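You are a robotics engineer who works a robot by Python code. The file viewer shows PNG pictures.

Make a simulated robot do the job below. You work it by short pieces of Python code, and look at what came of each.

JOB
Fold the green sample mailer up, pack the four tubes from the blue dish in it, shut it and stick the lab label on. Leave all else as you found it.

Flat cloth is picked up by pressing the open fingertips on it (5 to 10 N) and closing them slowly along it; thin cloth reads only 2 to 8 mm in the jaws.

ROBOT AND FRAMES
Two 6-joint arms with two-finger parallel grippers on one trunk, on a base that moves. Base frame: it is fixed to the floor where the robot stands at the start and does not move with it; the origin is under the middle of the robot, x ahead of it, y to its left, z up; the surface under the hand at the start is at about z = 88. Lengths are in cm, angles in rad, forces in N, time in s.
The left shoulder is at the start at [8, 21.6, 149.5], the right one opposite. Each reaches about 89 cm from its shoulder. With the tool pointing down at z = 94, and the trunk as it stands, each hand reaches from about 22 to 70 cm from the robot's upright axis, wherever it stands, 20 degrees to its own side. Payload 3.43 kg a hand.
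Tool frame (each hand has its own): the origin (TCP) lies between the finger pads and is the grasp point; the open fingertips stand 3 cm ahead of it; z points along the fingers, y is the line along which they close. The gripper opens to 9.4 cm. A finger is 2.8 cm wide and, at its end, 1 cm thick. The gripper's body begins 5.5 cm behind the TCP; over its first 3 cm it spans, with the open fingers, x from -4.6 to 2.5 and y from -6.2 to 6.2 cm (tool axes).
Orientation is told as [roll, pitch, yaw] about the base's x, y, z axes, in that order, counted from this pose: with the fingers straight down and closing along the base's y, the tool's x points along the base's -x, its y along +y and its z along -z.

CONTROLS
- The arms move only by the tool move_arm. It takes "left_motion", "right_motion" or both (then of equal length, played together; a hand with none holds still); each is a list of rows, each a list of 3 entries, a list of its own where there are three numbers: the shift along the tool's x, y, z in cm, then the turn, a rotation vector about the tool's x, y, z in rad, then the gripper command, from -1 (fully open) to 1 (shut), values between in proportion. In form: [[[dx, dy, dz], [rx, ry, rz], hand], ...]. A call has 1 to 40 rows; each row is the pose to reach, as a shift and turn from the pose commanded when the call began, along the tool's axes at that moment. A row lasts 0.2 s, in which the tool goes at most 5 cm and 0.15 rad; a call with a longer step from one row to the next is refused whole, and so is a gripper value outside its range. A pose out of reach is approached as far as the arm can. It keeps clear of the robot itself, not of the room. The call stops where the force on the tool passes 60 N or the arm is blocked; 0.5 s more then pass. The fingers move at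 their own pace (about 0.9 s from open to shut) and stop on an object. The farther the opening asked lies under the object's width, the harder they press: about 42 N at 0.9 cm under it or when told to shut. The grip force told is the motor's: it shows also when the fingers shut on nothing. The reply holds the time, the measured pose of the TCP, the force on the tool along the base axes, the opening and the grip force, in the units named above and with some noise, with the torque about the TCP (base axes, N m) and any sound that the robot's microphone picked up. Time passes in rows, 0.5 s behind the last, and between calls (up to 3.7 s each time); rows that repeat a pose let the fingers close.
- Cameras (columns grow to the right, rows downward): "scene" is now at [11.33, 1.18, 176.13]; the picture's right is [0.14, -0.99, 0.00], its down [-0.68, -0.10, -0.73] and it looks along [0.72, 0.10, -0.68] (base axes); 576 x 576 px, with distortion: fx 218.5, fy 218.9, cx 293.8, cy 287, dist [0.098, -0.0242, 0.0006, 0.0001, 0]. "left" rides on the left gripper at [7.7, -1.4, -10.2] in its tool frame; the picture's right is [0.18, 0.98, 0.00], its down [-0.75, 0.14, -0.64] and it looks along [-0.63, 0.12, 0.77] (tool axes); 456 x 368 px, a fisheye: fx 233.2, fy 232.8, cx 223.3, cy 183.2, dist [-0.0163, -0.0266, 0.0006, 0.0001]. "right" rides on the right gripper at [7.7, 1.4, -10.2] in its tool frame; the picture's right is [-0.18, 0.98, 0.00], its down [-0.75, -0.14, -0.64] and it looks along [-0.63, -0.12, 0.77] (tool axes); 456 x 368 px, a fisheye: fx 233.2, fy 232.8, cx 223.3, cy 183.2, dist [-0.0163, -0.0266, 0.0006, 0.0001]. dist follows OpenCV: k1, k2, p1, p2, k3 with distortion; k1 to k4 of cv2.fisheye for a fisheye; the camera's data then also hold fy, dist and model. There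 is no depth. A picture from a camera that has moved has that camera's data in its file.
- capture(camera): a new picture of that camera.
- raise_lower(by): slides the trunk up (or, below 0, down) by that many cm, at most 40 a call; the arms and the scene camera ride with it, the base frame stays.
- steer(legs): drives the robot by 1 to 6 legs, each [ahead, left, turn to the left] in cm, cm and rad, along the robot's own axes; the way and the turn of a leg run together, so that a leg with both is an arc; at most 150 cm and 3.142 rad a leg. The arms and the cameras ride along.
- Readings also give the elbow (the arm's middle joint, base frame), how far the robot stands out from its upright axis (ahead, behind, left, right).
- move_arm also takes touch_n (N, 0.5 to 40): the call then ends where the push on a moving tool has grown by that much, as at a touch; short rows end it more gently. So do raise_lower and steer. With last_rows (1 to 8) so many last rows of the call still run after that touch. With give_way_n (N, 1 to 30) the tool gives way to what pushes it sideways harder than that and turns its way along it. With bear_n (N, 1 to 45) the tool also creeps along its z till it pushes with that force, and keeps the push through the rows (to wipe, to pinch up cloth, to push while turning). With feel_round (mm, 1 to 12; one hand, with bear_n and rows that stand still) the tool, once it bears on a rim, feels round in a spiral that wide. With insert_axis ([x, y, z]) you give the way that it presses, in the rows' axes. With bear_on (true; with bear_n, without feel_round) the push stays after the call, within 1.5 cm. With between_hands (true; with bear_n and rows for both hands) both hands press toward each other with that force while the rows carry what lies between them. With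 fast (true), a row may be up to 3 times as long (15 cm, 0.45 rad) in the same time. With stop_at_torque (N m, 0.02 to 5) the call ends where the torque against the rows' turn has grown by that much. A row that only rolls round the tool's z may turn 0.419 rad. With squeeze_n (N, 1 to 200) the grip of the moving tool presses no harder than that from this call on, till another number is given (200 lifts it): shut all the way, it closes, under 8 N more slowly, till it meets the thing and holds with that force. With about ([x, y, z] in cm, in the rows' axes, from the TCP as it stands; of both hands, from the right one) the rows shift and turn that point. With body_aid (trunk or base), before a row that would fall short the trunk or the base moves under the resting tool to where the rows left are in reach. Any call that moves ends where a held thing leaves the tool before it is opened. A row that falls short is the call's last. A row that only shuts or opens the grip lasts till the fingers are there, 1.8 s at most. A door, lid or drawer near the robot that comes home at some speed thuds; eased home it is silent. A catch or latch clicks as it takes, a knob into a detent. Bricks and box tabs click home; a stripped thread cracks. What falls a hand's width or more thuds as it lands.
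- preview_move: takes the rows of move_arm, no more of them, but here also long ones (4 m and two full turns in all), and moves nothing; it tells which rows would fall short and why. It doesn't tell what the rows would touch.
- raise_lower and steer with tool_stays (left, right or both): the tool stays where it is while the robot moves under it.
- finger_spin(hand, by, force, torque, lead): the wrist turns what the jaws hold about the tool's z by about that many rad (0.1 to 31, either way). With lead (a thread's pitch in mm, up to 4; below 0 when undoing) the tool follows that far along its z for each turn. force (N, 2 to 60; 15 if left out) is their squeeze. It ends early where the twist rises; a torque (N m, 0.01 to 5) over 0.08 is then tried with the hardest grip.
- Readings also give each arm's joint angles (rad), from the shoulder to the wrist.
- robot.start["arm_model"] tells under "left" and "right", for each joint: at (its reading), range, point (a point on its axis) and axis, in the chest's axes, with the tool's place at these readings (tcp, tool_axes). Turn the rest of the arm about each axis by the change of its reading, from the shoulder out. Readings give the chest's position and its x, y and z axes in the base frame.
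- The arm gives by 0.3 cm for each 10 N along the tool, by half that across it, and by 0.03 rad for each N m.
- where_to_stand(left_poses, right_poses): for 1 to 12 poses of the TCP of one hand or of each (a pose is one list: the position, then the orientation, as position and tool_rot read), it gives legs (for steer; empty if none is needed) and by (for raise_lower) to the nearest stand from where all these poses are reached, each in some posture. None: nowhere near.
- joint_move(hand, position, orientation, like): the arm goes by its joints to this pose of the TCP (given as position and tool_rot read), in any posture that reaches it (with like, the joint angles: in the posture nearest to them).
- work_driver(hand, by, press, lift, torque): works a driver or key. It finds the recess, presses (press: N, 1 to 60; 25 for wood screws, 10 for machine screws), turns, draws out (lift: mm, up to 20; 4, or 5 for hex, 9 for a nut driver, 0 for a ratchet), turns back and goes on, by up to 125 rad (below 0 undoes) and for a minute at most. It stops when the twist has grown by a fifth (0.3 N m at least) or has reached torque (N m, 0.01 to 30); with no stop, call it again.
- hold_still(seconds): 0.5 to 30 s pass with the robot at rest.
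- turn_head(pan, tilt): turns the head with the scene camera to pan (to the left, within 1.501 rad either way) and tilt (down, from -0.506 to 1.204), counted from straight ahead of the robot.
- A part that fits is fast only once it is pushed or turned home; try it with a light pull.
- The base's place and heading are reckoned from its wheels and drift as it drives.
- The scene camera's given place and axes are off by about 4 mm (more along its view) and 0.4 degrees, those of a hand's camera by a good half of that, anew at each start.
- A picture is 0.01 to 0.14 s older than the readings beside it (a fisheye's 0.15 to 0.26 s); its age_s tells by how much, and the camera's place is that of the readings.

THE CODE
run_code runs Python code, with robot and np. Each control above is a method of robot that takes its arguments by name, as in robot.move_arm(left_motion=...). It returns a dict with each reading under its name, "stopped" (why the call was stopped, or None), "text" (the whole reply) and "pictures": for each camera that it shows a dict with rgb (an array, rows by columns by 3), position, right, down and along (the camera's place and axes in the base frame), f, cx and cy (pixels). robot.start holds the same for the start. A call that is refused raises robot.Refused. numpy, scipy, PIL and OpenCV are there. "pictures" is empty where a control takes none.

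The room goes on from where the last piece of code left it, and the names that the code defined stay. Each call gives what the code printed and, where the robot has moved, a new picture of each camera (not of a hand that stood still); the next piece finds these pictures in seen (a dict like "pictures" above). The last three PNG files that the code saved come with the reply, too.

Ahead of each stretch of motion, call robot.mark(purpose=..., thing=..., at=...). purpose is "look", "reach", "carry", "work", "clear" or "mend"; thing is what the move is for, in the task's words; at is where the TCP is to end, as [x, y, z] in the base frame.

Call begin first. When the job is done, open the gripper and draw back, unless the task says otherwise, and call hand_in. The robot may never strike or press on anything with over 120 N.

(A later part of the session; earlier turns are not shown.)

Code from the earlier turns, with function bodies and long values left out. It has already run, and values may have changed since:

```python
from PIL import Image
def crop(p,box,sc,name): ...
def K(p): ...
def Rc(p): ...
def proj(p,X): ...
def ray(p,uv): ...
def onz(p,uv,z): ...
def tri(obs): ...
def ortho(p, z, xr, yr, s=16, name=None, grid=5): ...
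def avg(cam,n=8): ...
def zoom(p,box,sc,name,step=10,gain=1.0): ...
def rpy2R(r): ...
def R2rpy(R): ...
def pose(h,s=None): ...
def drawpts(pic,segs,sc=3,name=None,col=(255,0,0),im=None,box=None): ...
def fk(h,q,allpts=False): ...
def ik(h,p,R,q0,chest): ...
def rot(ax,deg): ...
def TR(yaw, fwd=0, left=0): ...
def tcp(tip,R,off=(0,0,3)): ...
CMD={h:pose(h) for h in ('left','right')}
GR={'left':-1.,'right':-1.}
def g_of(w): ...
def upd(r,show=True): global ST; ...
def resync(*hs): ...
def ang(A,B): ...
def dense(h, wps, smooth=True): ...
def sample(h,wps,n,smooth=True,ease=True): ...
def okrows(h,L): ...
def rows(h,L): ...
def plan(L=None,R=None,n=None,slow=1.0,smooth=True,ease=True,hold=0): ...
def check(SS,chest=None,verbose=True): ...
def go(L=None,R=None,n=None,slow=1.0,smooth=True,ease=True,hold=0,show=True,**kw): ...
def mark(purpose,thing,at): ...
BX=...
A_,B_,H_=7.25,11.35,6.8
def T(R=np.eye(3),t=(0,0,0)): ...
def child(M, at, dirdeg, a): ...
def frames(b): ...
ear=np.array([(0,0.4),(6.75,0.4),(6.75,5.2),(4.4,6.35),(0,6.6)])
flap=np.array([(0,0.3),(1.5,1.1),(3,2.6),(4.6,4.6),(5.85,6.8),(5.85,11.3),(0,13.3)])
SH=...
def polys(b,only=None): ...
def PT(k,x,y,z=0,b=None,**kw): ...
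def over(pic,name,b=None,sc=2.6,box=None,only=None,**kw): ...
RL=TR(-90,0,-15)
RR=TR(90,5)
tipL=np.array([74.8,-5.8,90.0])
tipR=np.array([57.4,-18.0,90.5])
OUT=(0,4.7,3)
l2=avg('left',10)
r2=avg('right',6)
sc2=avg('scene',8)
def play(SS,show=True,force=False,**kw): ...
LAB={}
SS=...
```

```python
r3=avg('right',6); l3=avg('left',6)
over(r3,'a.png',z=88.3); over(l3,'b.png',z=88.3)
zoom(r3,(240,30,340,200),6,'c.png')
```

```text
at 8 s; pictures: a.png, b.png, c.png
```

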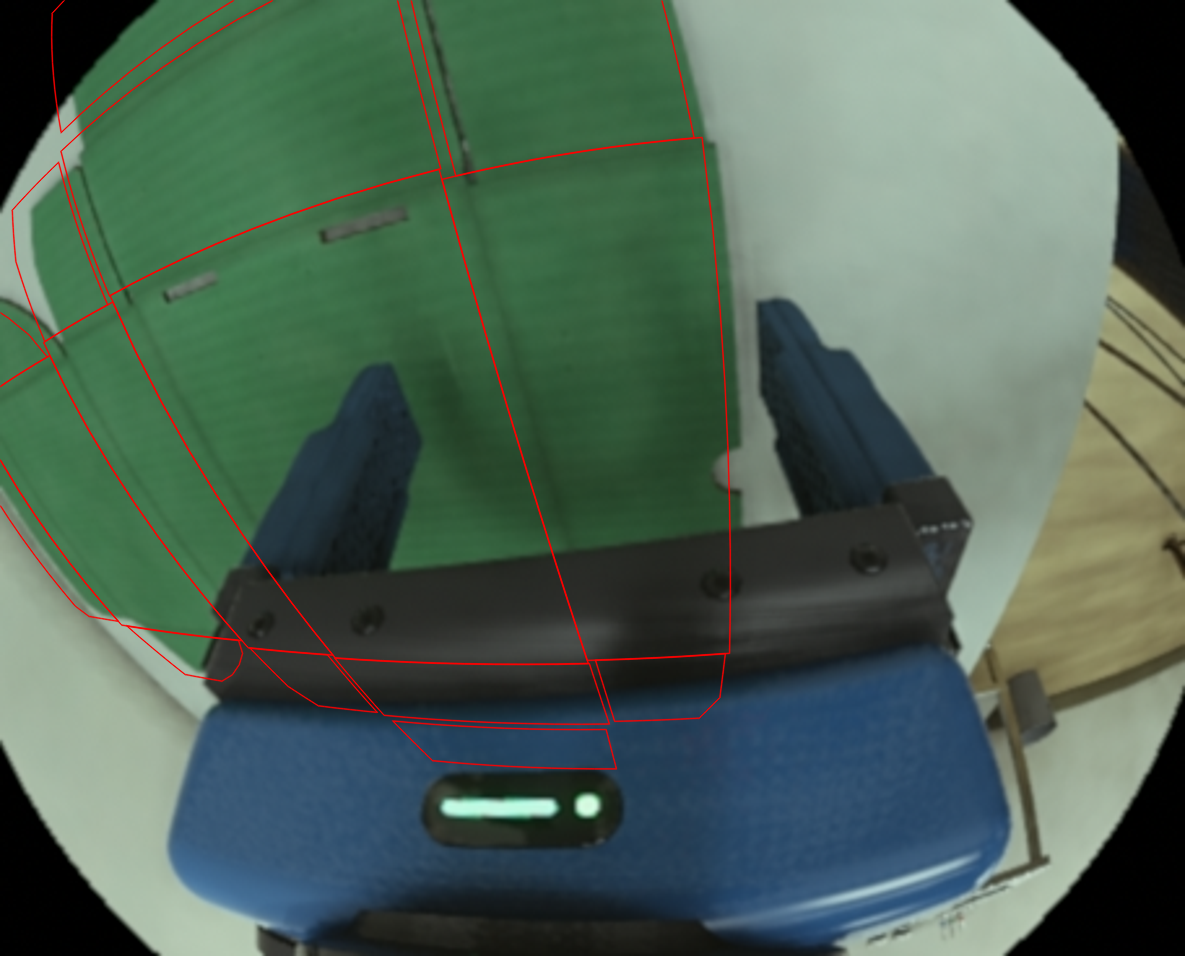

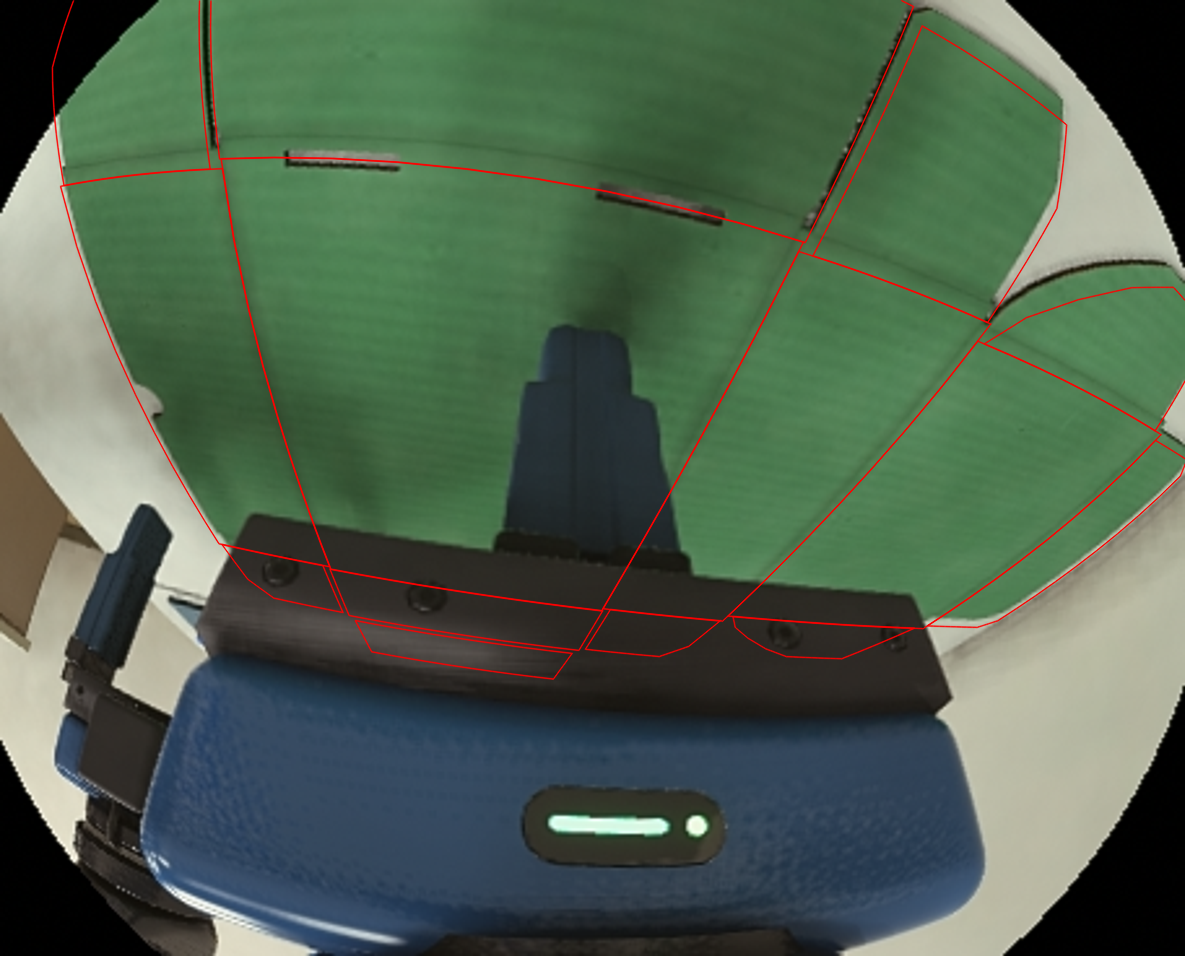

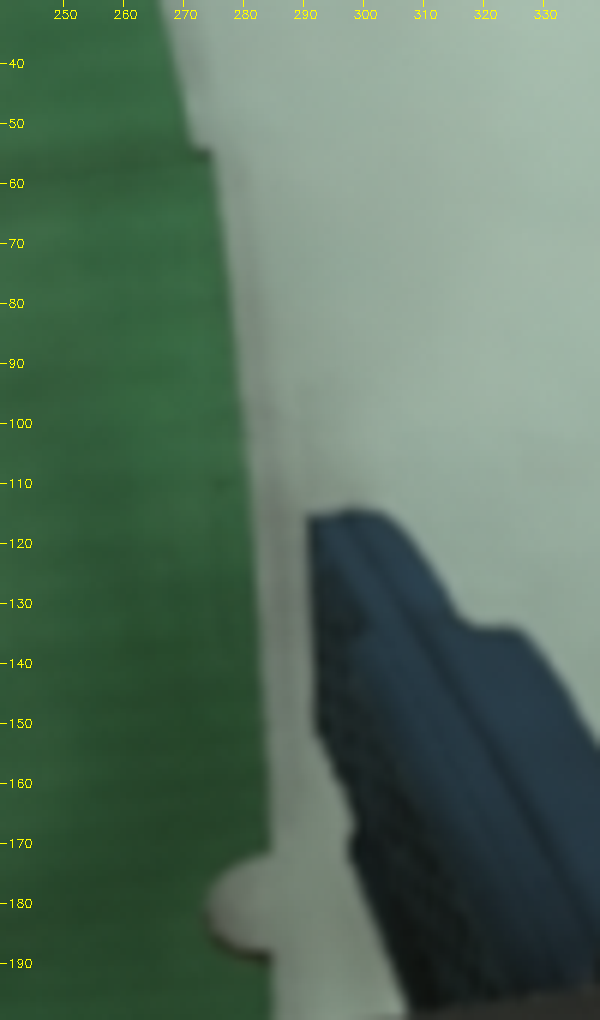

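```python
def tipof(h,off=(0,0,3),cmd=False):
    p,R=CMD[h] if cmd else pose(h); return p+R@np.array(off,float)
def still(h,n): return {h:[(CMD[h][0],CMD[h][1],GR[h])]*n}
mark('work','green sample mailer',CMD['left'][0]+[0,0,-1.4])
r=play(still('left',8),bear_n=20,bear_on=True)
print('left low corner',tipof('left',(1.4,0,3)).round(2),tipof('left',(-1.4,0,3)).round(2))
p,R=CMD['right']; tgt=tcp([57.3,-18,87.5],RR,OUT)
mark('reach','green sample mailer',tgt+[0,0,.5])
r=go(R=[(tgt,RR)],n=14,ease=False,touch_n=2.5)
print('right tip',tipof('right',OUT).round(2),tipof('right',(0,5.7,3)).round(2))
```

```text
t 9.5 stopped: None chest [13.11, -12.07, 149.38]
  left [75.07, -5.06, 91.5] [-0.007 -0.253 -1.571] F [-6.3, 5.3, 18.5] T [0.28, 0.23, 0.03] w 0.01 gf 32.9
  right [61.77, -17.99, 94.1] [-9.100e-02  1.000e-03  1.569e+00] F [-0.3, -0.3, 0.1] T [-0.02, 0.01, -0.03] w 9.41 gf 0.1
  | left joints allow a turn about the tool's z of: [1.396, -4.363]
left low corner [75.05 -4.46 88.25] [75.05 -7.17 88.95]
t 12.8 stopped: stopped in row 14 (right hand): the force on the tool changed by as much as was asked; the commanded pose now lies on the row's line, as far along as the tool got chest [13.12, -12.08, 149.38]
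  left [75.08, -5.06, 91.5] [-0.006 -0.253 -1.571] F [-5.8, 5.1, 17.3] T [0.31, 0.17, 0.03] w 0.01 gf 31.9
  right [61.7, -18.17, 91.5] [-9.100e-02  1.000e-03  1.569e+00] F [-0.5, 0.0, 0.3] T [0.03, 0.03, 0.01] w 9.41 gf 0.1
  | right joints allow a turn about the tool's z of: [4.189, -1.745] | stopped in row 14 (right hand): the force on the tool changed by as much as was asked; the commanded pose now lies on the row's line, as far along as the tool got
right tip [ 57.29 -18.17  88.09] [ 56.3  -18.16  87.99]
at 13 s; pictures: scene, right, left
```

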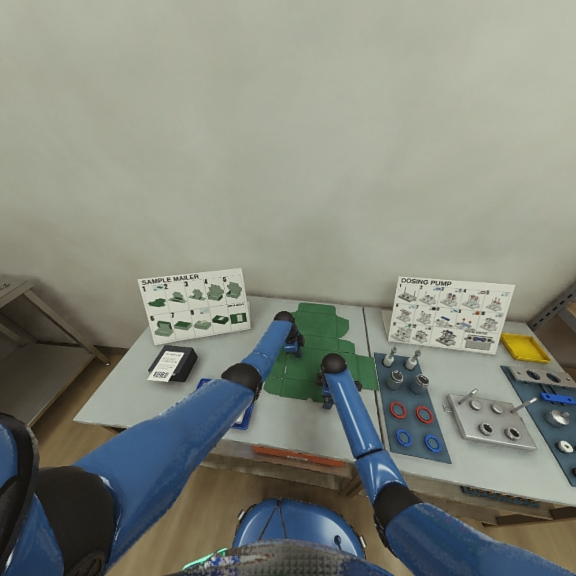

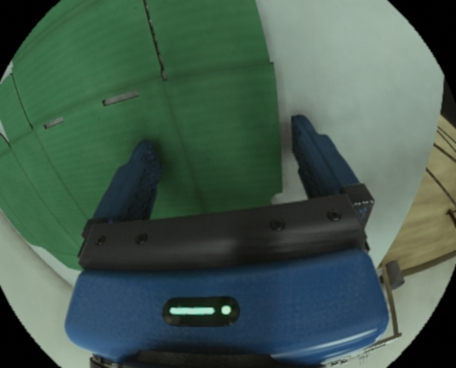

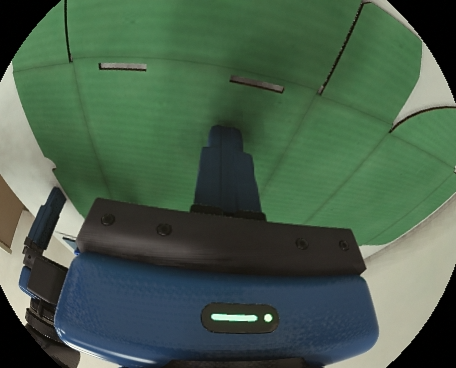

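```python
r4=avg('right',4); l4=avg('left',4)
p,R=CMD['right']
mark('work','green sample mailer',p+[0.9,0,0])
r=go(R=[(p+[0.4,0,-0.05],R),(p+[1.6,0,-0.05],R)],n=10,ease=False,smooth=False,touch_n=5)
print('right tip',tipof('right',OUT).round(2))
```

```text
t 14.9 stopped: stopped in row 8 (right hand): the force on the tool changed by as much as was asked; the commanded pose now lies on the row's line, as far along as the tool got chest [13.12, -12.09, 149.39]
  left [75.27, -5.04, 91.46] [-0.003 -0.255 -1.571] F [-4.6, 5.0, 19.7] T [0.27, 0.13, 0.06] w 0.01 gf 33.1
  right [62.68, -18.05, 91.43] [-0.09  0.    1.57] F [-0.2, -0.6, 0.7] T [-0.05, 0.01, 0.02] w 9.41 gf 0.1
  | right joints allow a turn about the tool's z of: [4.189, -1.745] | stopped in row 8 (right hand): the force on the tool changed by as much as was asked; the commanded pose now lies on the row's line, as far along as the tool got
right tip [ 58.27 -18.05  88.02]
at 15 s; pictures: scene, right
```

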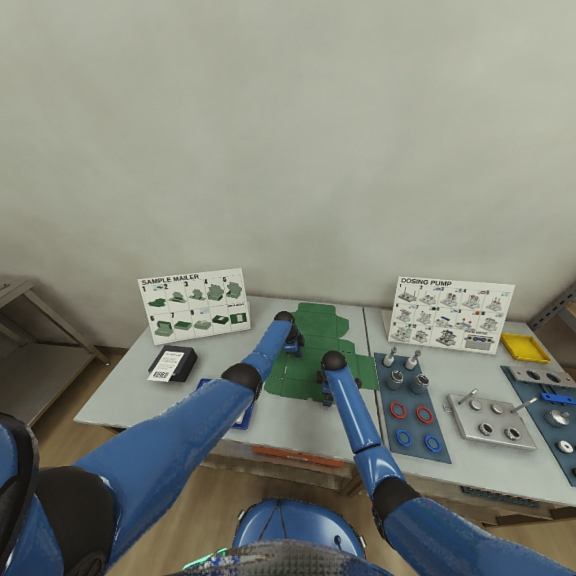

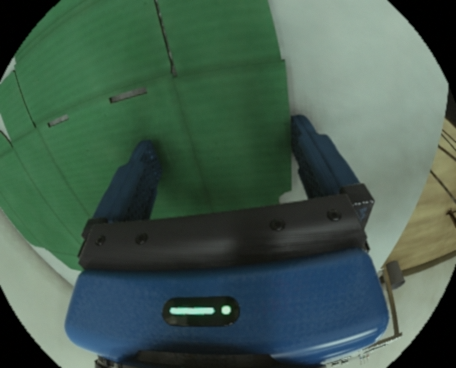

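```python
l5=avg('left',4)
im=np.array(l5['rgb']); im[...,0]=l4['rgb'][...,1]; im[...,2]=im[...,1]
Image.fromarray(im).resize((1140,920),Image.BICUBIC).save('a.png')
p,R=CMD['right']; P0=p.copy()
r=go(R=[(p+[0.3,0,0],R)],n=2,hold=2)
print('right tip',tipof('right',OUT).round(2))
```

```text
t 15.8 stopped: None chest [13.05, -12.07, 149.48]
  left [75.27, -5.04, 91.46] [ 0.    -0.254 -1.571] F [-2.4, 5.7, 18.9] T [0.29, 0.11, 0.03] w 0.01 gf 32.5
  right [62.53, -18.08, 91.42] [-0.081  0.002  1.571] F [-5.5, 0.1, 1.2] T [-0.02, 0.23, 0.01] w 9.41 gf 0.2
  | right joints allow a turn about the tool's z of: [4.189, -1.745]
right tip [ 58.09 -18.09  88.05]
at 16 s; pictures: scene, a.png
```

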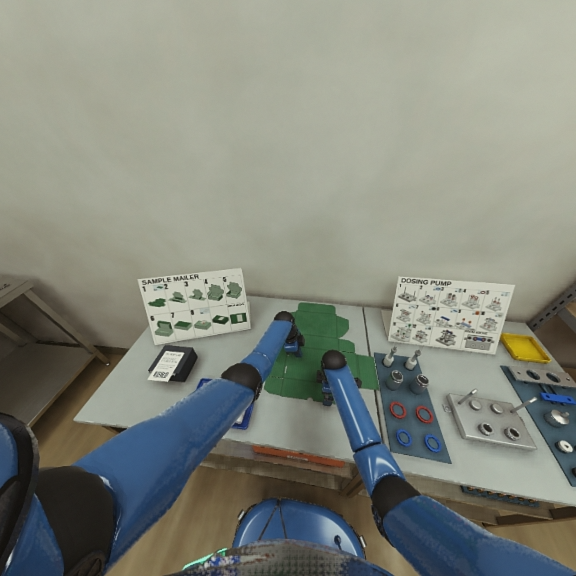

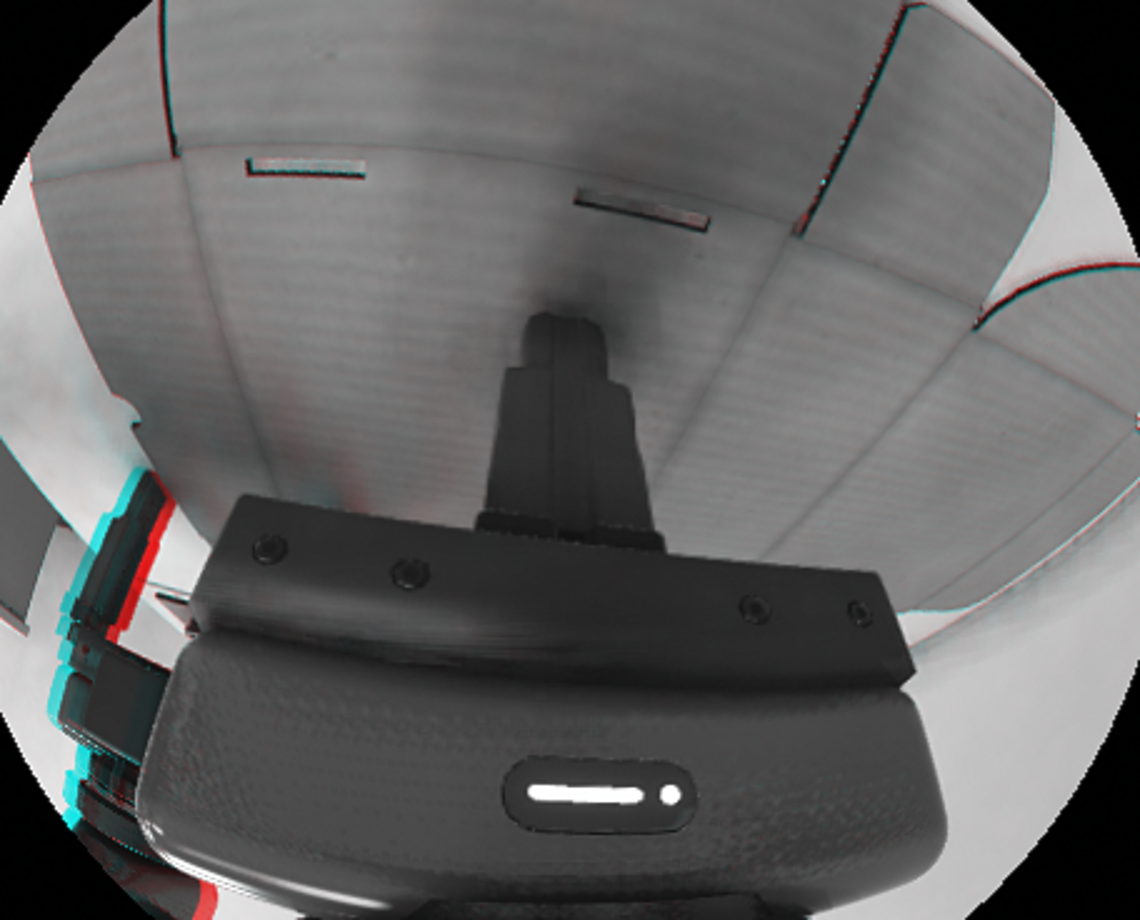

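```python
p,R=CMD['right']; C=p+[6.5,0,0.1]
W=[]
for th in np.linspace(0,40,9)[1:]:
    rr=6.5-0.15*min(1,th/20); a=np.radians(th)
    W.append((C+[-rr*np.cos(a)-0.1*np.sin(a),0,rr*np.sin(a)-0.1*np.cos(a)],R))
mark('work','green sample mailer',W[-1][0])
r=go(R=W,n=9,hold=2)
print('right tip',tipof('right',OUT).round(2))
```

```text
t 18.8 stopped: None chest [13.22, -12.08, 149.42]
  left [75.32, -5.05, 91.46] [-0.004 -0.255 -1.57 ] F [-3.7, 4.5, 19.3] T [0.28, 0.15, 0.02] w 0.01 gf 32.2
  right [64.68, -17.99, 95.34] [-0.09   0.     1.569] F [0.6, -0.3, 0.3] T [-0.01, 0.01, 0.01] w 9.41 gf 0.0
  | right joints allow a turn about the tool's z of: [4.189, -1.745]
right tip [ 60.27 -17.98  91.93]
at 19 s; pictures: scene, right
```

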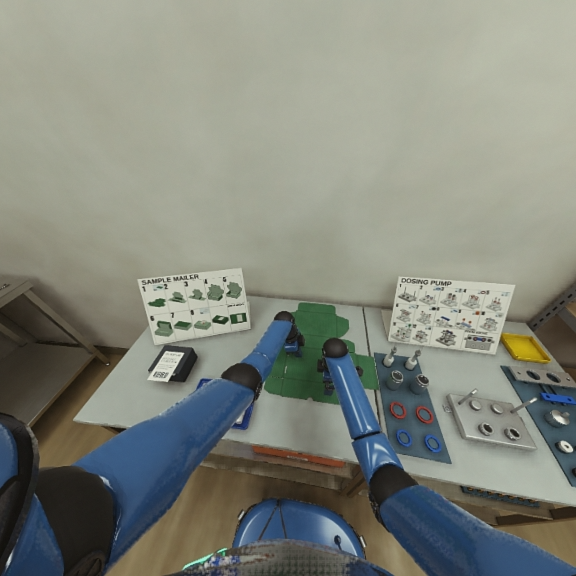

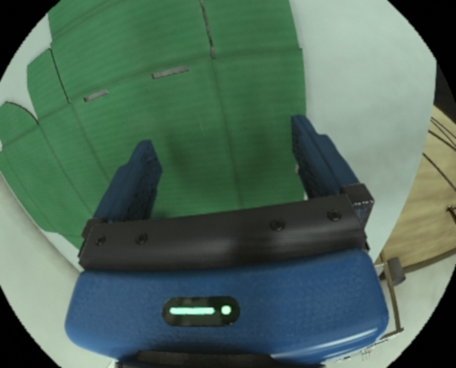

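```python
l6=avg('left',4); r6=avg('right',4)
def diff(a,b,name,sc=2.5):
    im=np.array(b['rgb']); im[...,0]=a['rgb'][...,1]; im[...,2]=im[...,1]
    Image.fromarray(im).resize((int(im.shape[1]*sc),int(im.shape[0]*sc)),Image.BICUBIC).save(name)
diff(l5,l6,'a.png'); zoom(l6,(0,20,140,240),5,'b.png'); over(r6,'c.png',z=88.28,x=72.0)
```

```text
at 19 s; pictures: a.png, b.png, c.png
```

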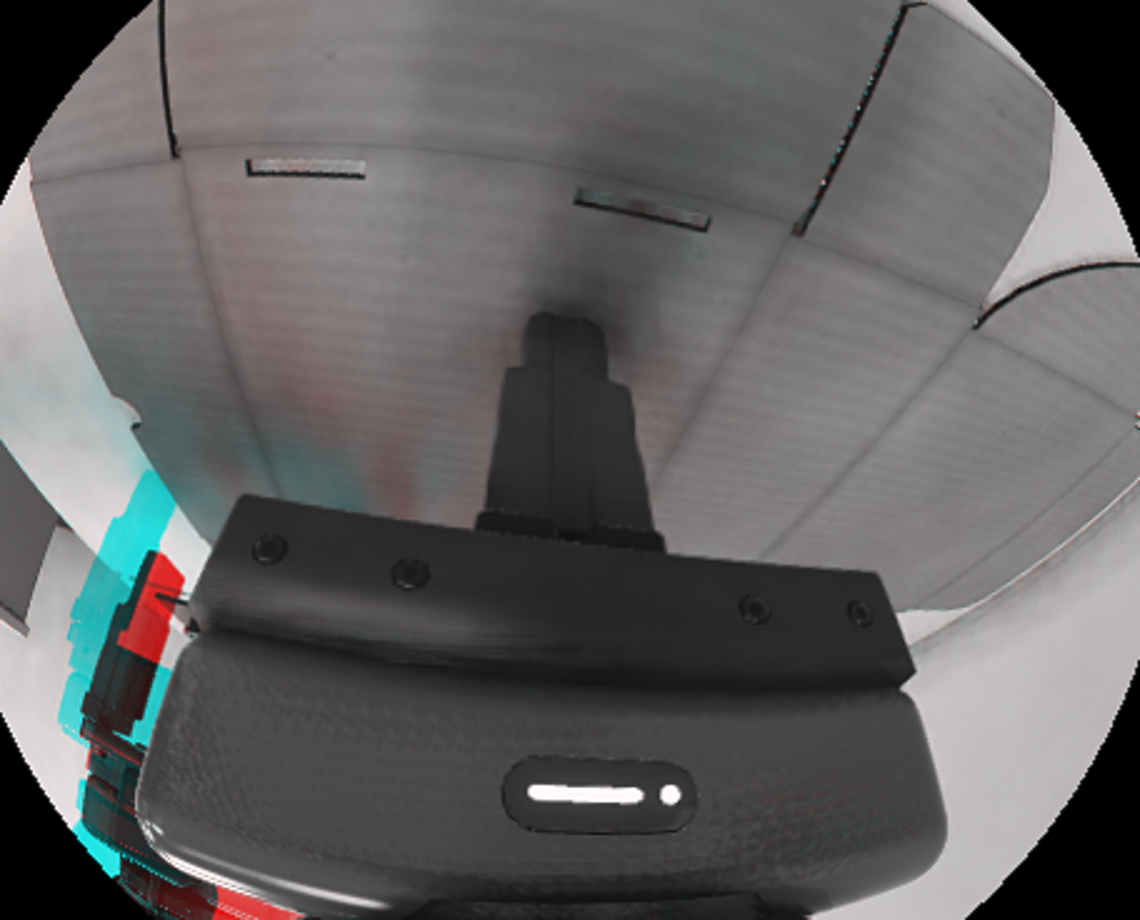

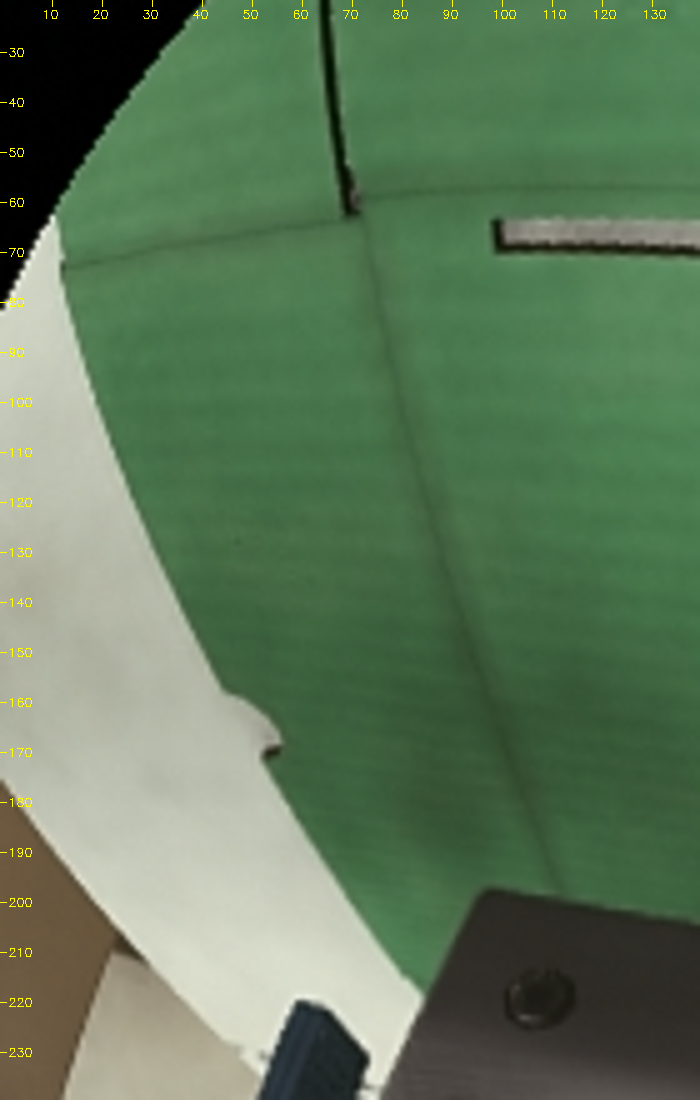

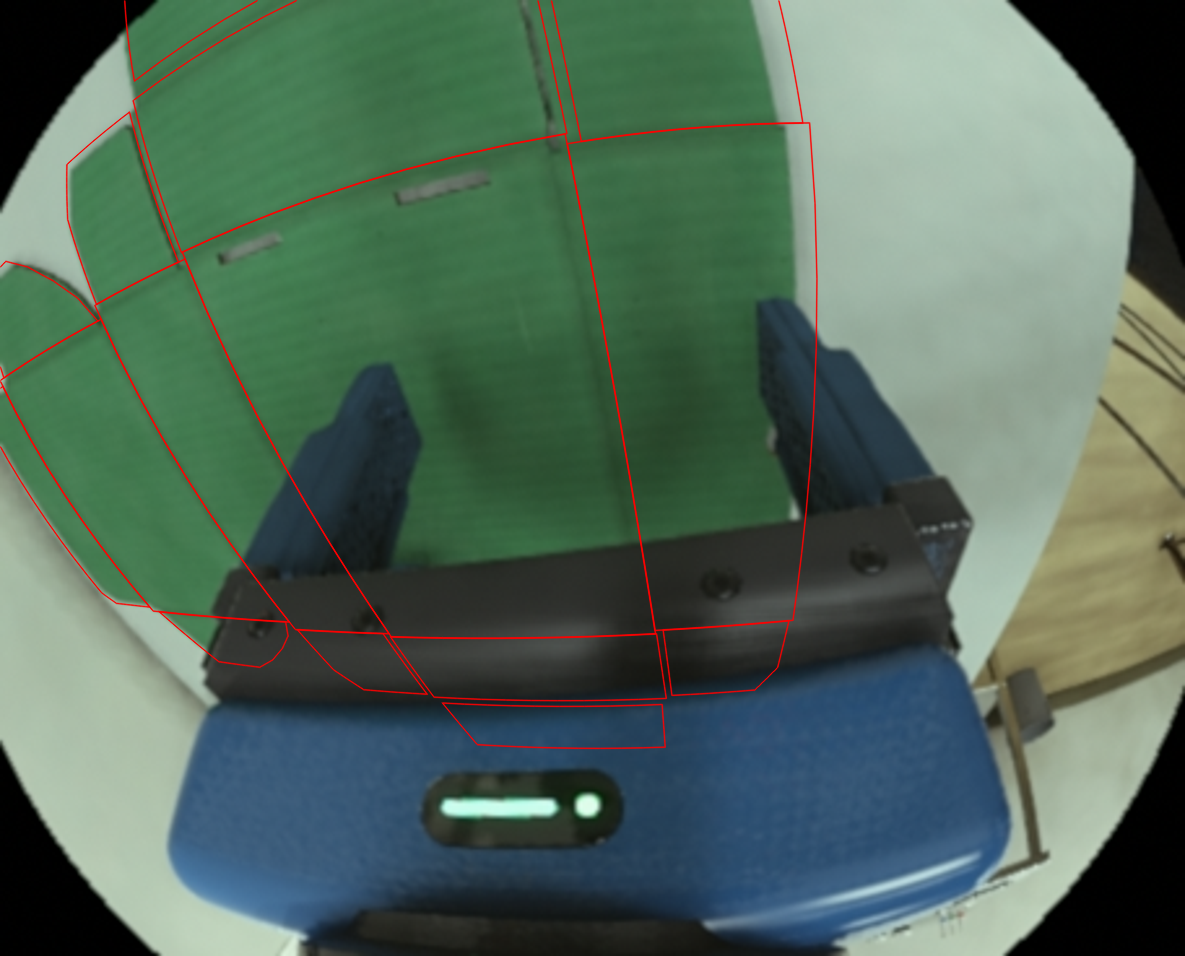

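```python
mark('mend','green sample mailer',CMD['left'][0])
r=play(still('left',3),bear_n=34,bear_on=True,show=False)
resync('right')
RR=TR(90,3)
tgt=tcp([57.7,-15.0,88.6],RR,OUT)
mark('mend','green sample mailer',tgt+[.5,0,-.6])
r=go(R=[(tcp([58.0,-16.2,90.4],RR,OUT),RR),(tgt,RR)],n=5,show=False)
p,R=CMD['right']
r=go(R=[(p+[0,0,-1.0],R)],n=6,ease=False,touch_n=3)
print('right tip',tipof('right',OUT).round(2))
p,R=CMD['right']
r=go(R=[(p+[1.2,0,0],R)],n=8,ease=False,smooth=False,touch_n=3.5)
print('right tip',tipof('right',OUT).round(2))
```

```text
t 23.3 stopped: stopped in row 5 (right hand): the force on the tool changed by as much as was asked; the commanded pose now lies on the row's line, as far along as the tool got chest [12.89, -12.02, 149.46]
  left [75.3, -5.17, 91.49] [-1.00e-03 -2.50e-01 -1.57e+00] F [-6.4, 7.3, 33.2] T [0.46, 0.25, 0.04] w 0.01 gf 31.7
  right [62.33, -15.13, 91.27] [-0.055  0.006  1.569] F [-0.2, 0.5, 0.0] T [-0.02, 0.03, 0.03] w 9.41 gf 0.0
  | right joints allow a turn about the tool's z of: [4.014, -1.745] | stopped in row 5 (right hand): the force on the tool changed by as much as was asked; the commanded pose now lies on the row's line, as far along as the tool got
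right tip [ 57.8  -15.14  88.02]
t 24.9 stopped: stopped in row 5 (right hand): the force on the tool changed by as much as was asked; the commanded pose now lies on the row's line, as far along as the tool got chest [12.89, -12.03, 149.46]
  left [75.3, -5.17, 91.49] [-1.00e-03 -2.50e-01 -1.57e+00] F [-6.9, 8.0, 33.1] T [0.48, 0.22, 0.04] w 0.01 gf 32.7
  right [62.81, -15.23, 91.41] [-0.055  0.006  1.569] F [1.0, 1.0, 0.9] T [0.01, -0.02, 0.03] w 9.41 gf 0.0
  | right joints allow a turn about the tool's z of: [4.014, -1.745] | stopped in row 5 (right hand): the force on the tool changed by as much as was asked; the commanded pose now lies on the row's line, as far along as the tool got
right tip [ 58.28 -15.24  88.16]
at 25 s; pictures: scene, right
```

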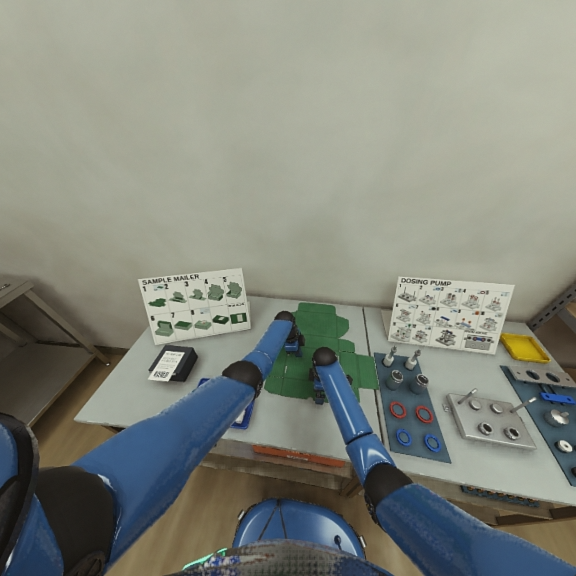

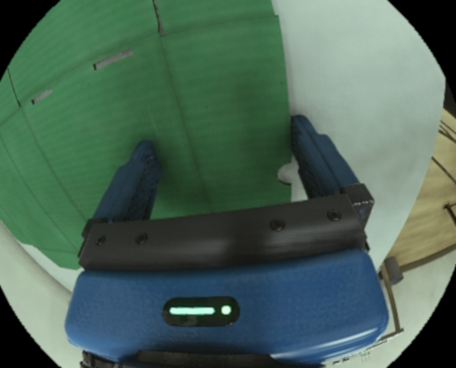

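```python
l7=avg('left',4)
p,R=CMD['right']; P0=p.copy()
r=play({'right':[(p+[0.05,0,-0.45],R,-1),(p+[0.1,0,-0.45],R,-1),(p+[0.45,0,-0.45],R,-1)]+[(p+[0.75,0,-0.45],R,-1)]*3})
print('right tip',tipof('right',OUT).round(2))
l8=avg('left',4); diff(l7,l8,'a.png'); r8=avg('right',4); zoom(r8,(250,90,340,200),9,'b.png')
```

```text
t 26.1 stopped: None chest [12.55, -12.14, 149.47]
  left [75.28, -5.17, 91.49] [ 0.005 -0.249 -1.573] F [-4.7, 8.0, 32.1] T [0.46, 0.13, 0.04] w 0.01 gf 32.6
  right [62.91, -15.34, 91.03] [-0.028  0.005  1.576] F [-10.3, -1.3, 10.1] T [0.04, 0.73, 0.12] w 9.41 gf 0.1
  | right joints allow a turn about the tool's z of: [4.014, -1.745]
right tip [ 58.3  -15.38  87.9 ]
at 26 s; pictures: scene, a.png, b.png
```

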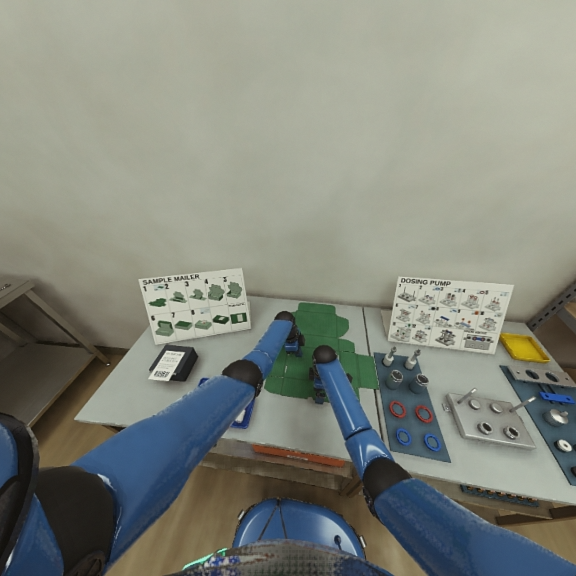

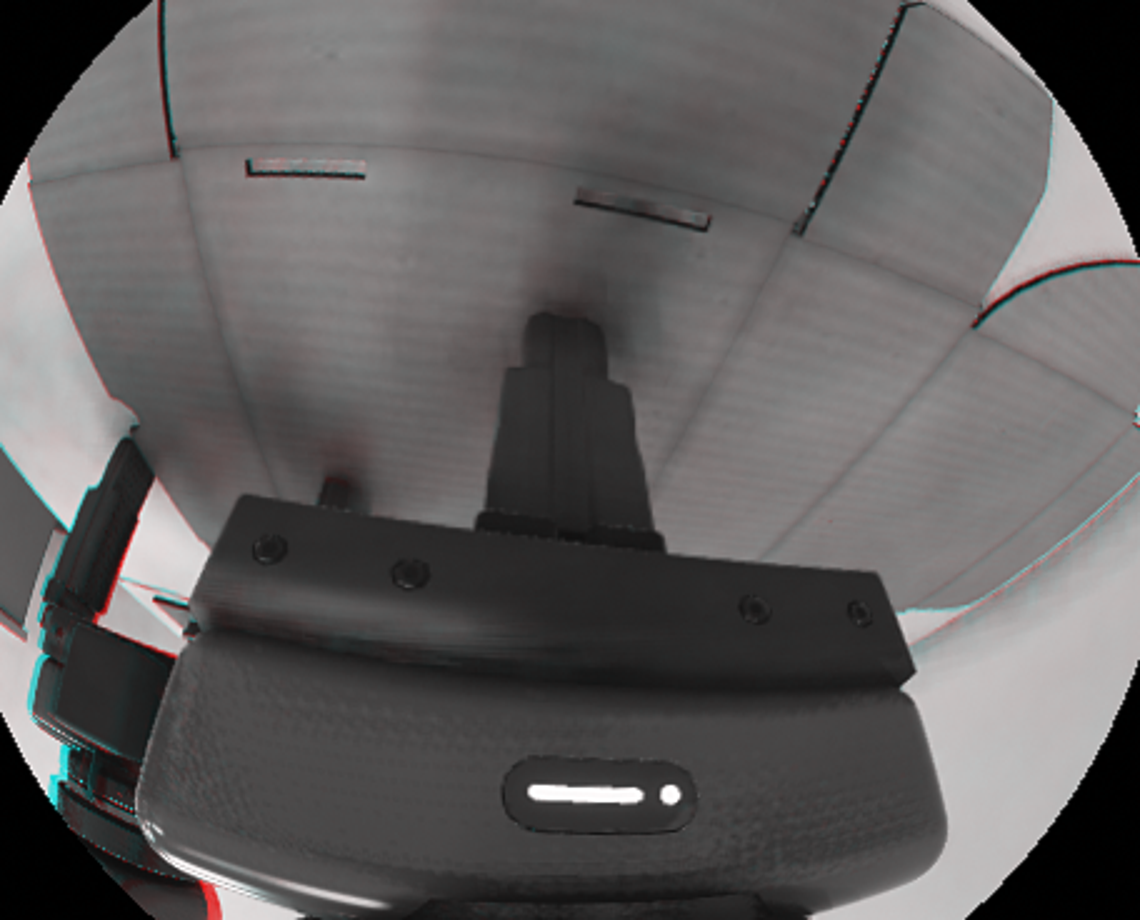

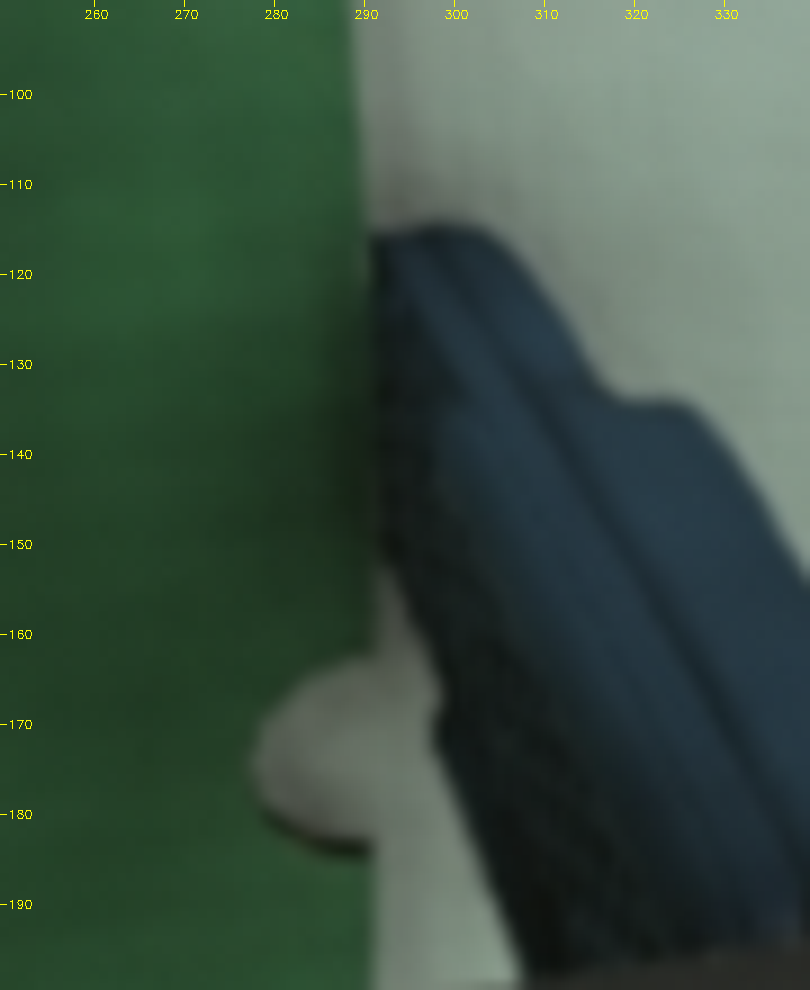

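```python
R=CMD['right'][1]; C=P0+[6.85,0,-0.05]
Lr=[(P0+[0.9,0,-0.25],R,-1)]
for th,rr in ((9,5.95),(22,6.0),(35,6.08),(45,6.15)):
    a=np.radians(th); Lr.append((C+[-rr*np.cos(a),0,rr*np.sin(a)-0.1],R,-1))
Lr+= [Lr[-1]]*2
mark('work','green sample mailer',Lr[-1][0])
r=play({'right':Lr})
print('right tip',tipof('right',OUT).round(2))
l9=avg('left',3); diff(l8,l9,'a.png')
```

```text
t 27.6 stopped: None chest [12.68, -12.03, 149.49]
  left [75.48, -5.12, 91.48] [ 0.012 -0.25  -1.572] F [-2.3, 8.7, 32.0] T [0.49, 0.09, -0.01] w 0.01 gf 32.5
  right [64.68, -15.17, 95.59] [-0.029  0.007  1.574] F [-13.8, 0.1, 4.0] T [0.01, 0.64, 0.07] w 9.41 gf 0.0
  | right joints allow a turn about the tool's z of: [4.189, -1.745]
right tip [ 60.07 -15.21  92.46]
at 28 s; pictures: scene, right, a.png
```

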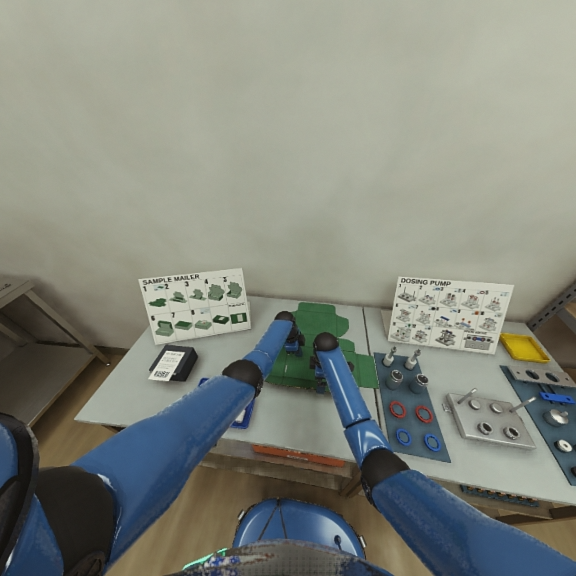

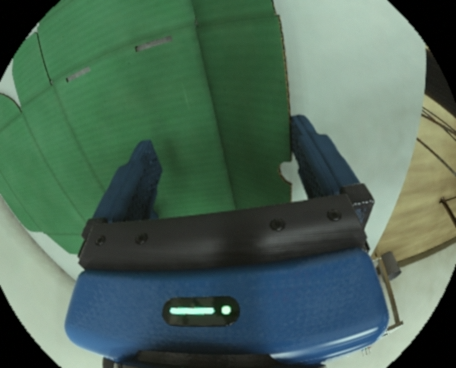

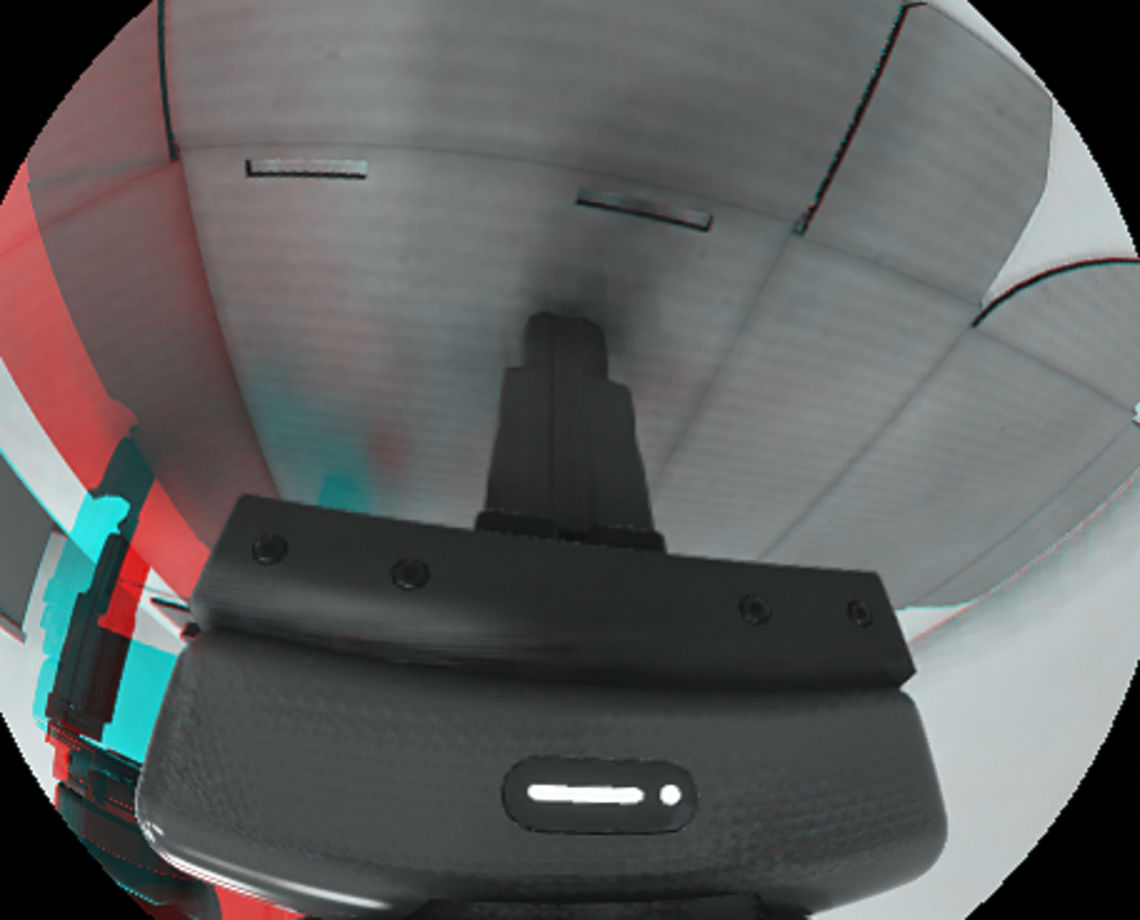

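```python
r9=avg('right',6); zoom(r9,(250,90,340,200),9,'a.png',gain=1.8)
zoom(l9,(0,160,90,280),8,'b.png',gain=1.5)
over(r9,'c.png',z=88.28,x=72.4,front=41)
```

```text
at 28 s; pictures: a.png, b.png, c.png
```

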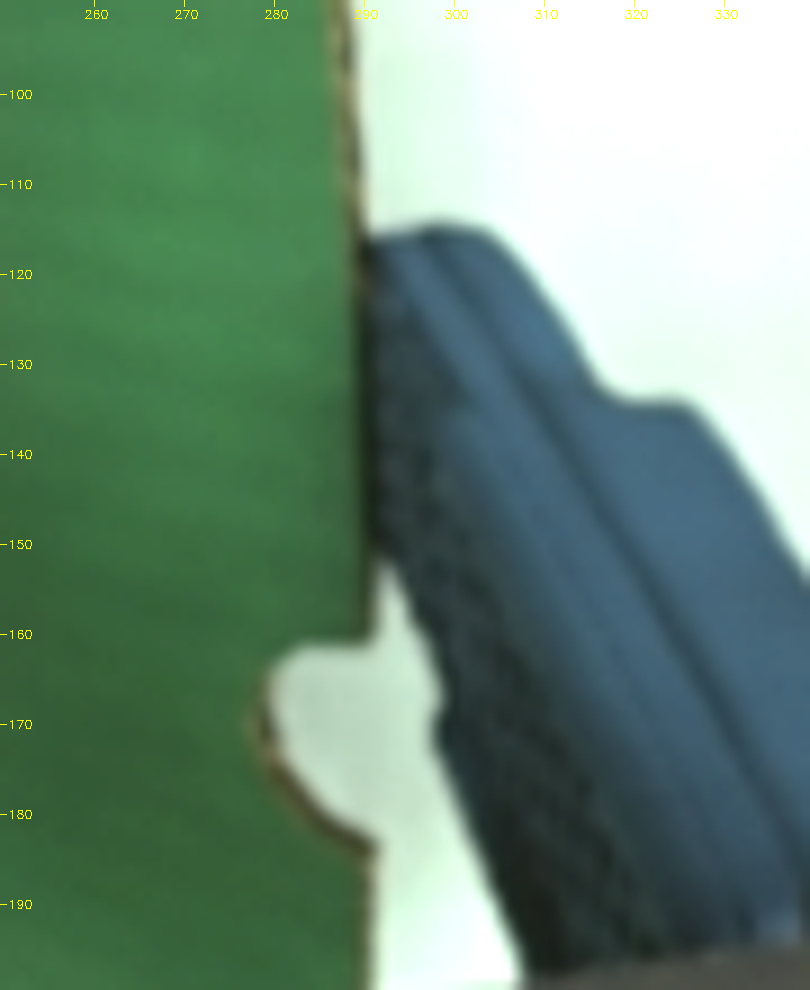

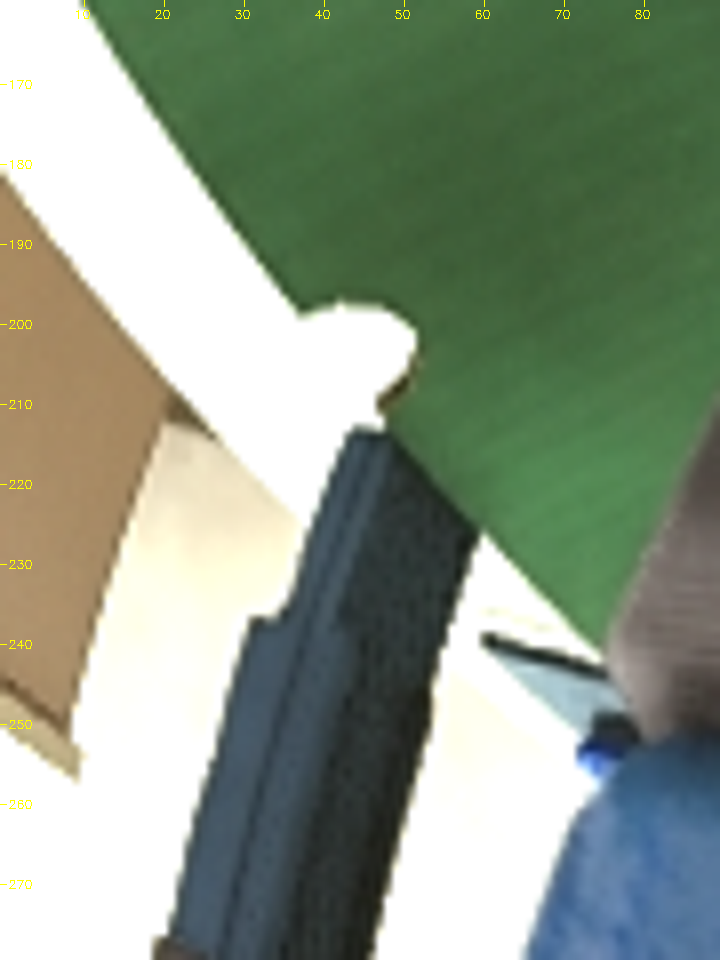

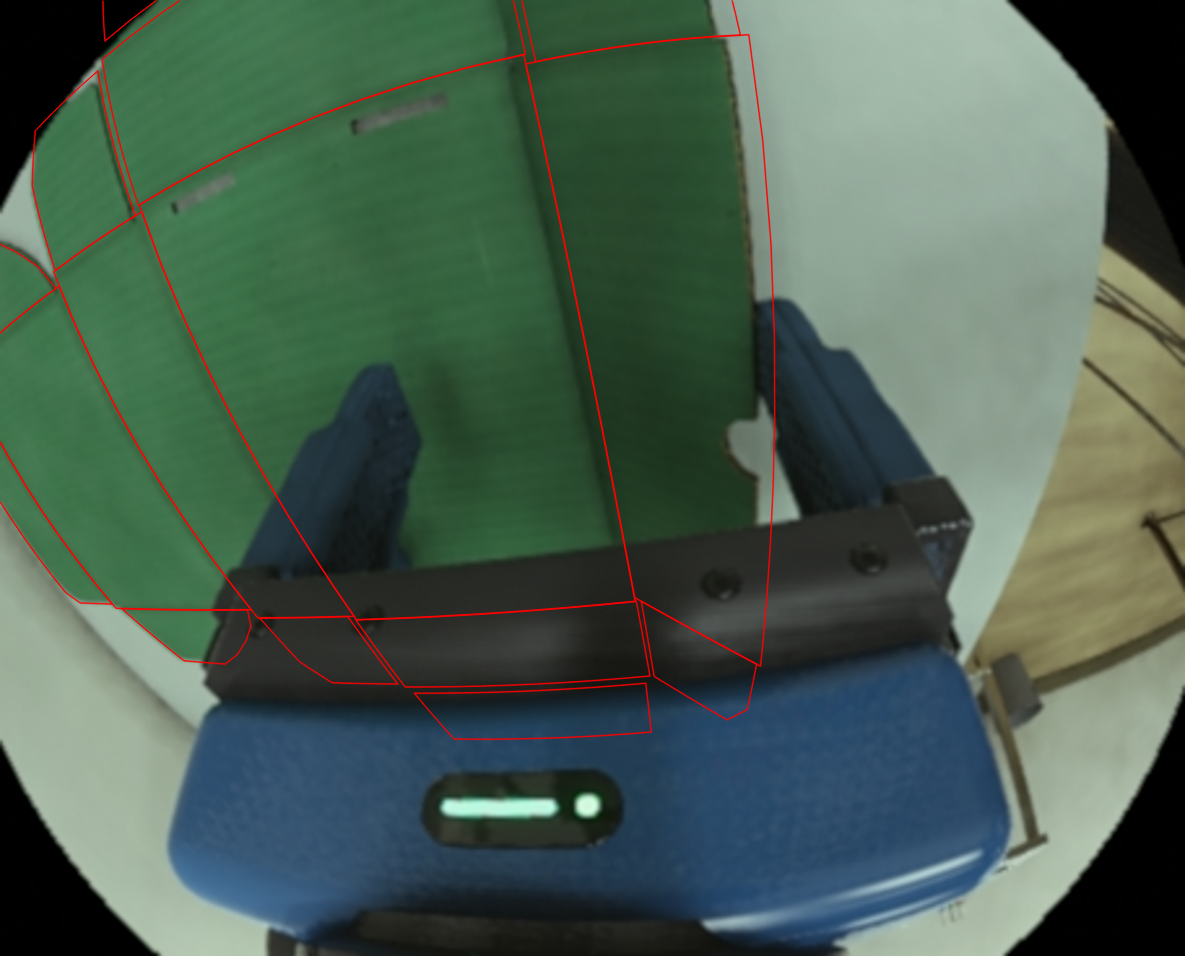

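```python
R=CMD['right'][1]
Lr=[]
for th,rr in ((54,6.15),(66,6.2),(78,6.25),(90,6.28),(102,6.28),(112,6.25),(118,6.25)):
    a=np.radians(th); Lr.append((C+[-rr*np.cos(a),0,rr*np.sin(a)-0.1],R,-1))
Lr+= [Lr[-1]]*2
mark('work','green sample mailer',Lr[-1][0])
r=play({'right':Lr})
print('right tip',tipof('right',OUT).round(2))
l10=avg('left',3); r10=avg('right',4);over(r10,'a.png',z=88.28,x=72.5,front=112);over(l10,'b.png',z=88.28,x=72.5,front=112)
```

```text
t 29.6 stopped: None chest [12.8, -12.02, 149.3]
  left [75.5, -5.13, 91.47] [ 0.007 -0.249 -1.572] F [-4.1, 8.1, 33.0] T [0.49, 0.13, -0.02] w 0.01 gf 32.8
  right [72.79, -15.2, 97.56] [-4.30e-02 -1.00e-03  1.57e+00] F [3.2, -3.4, 14.6] T [0.07, 0.53, 0.14] w 9.36 gf 0.1
  | right joints allow a turn about the tool's z of: [4.189, -1.745]
right tip [ 68.22 -15.19  94.36]
at 30 s; pictures: scene, right, a.png, b.png
```

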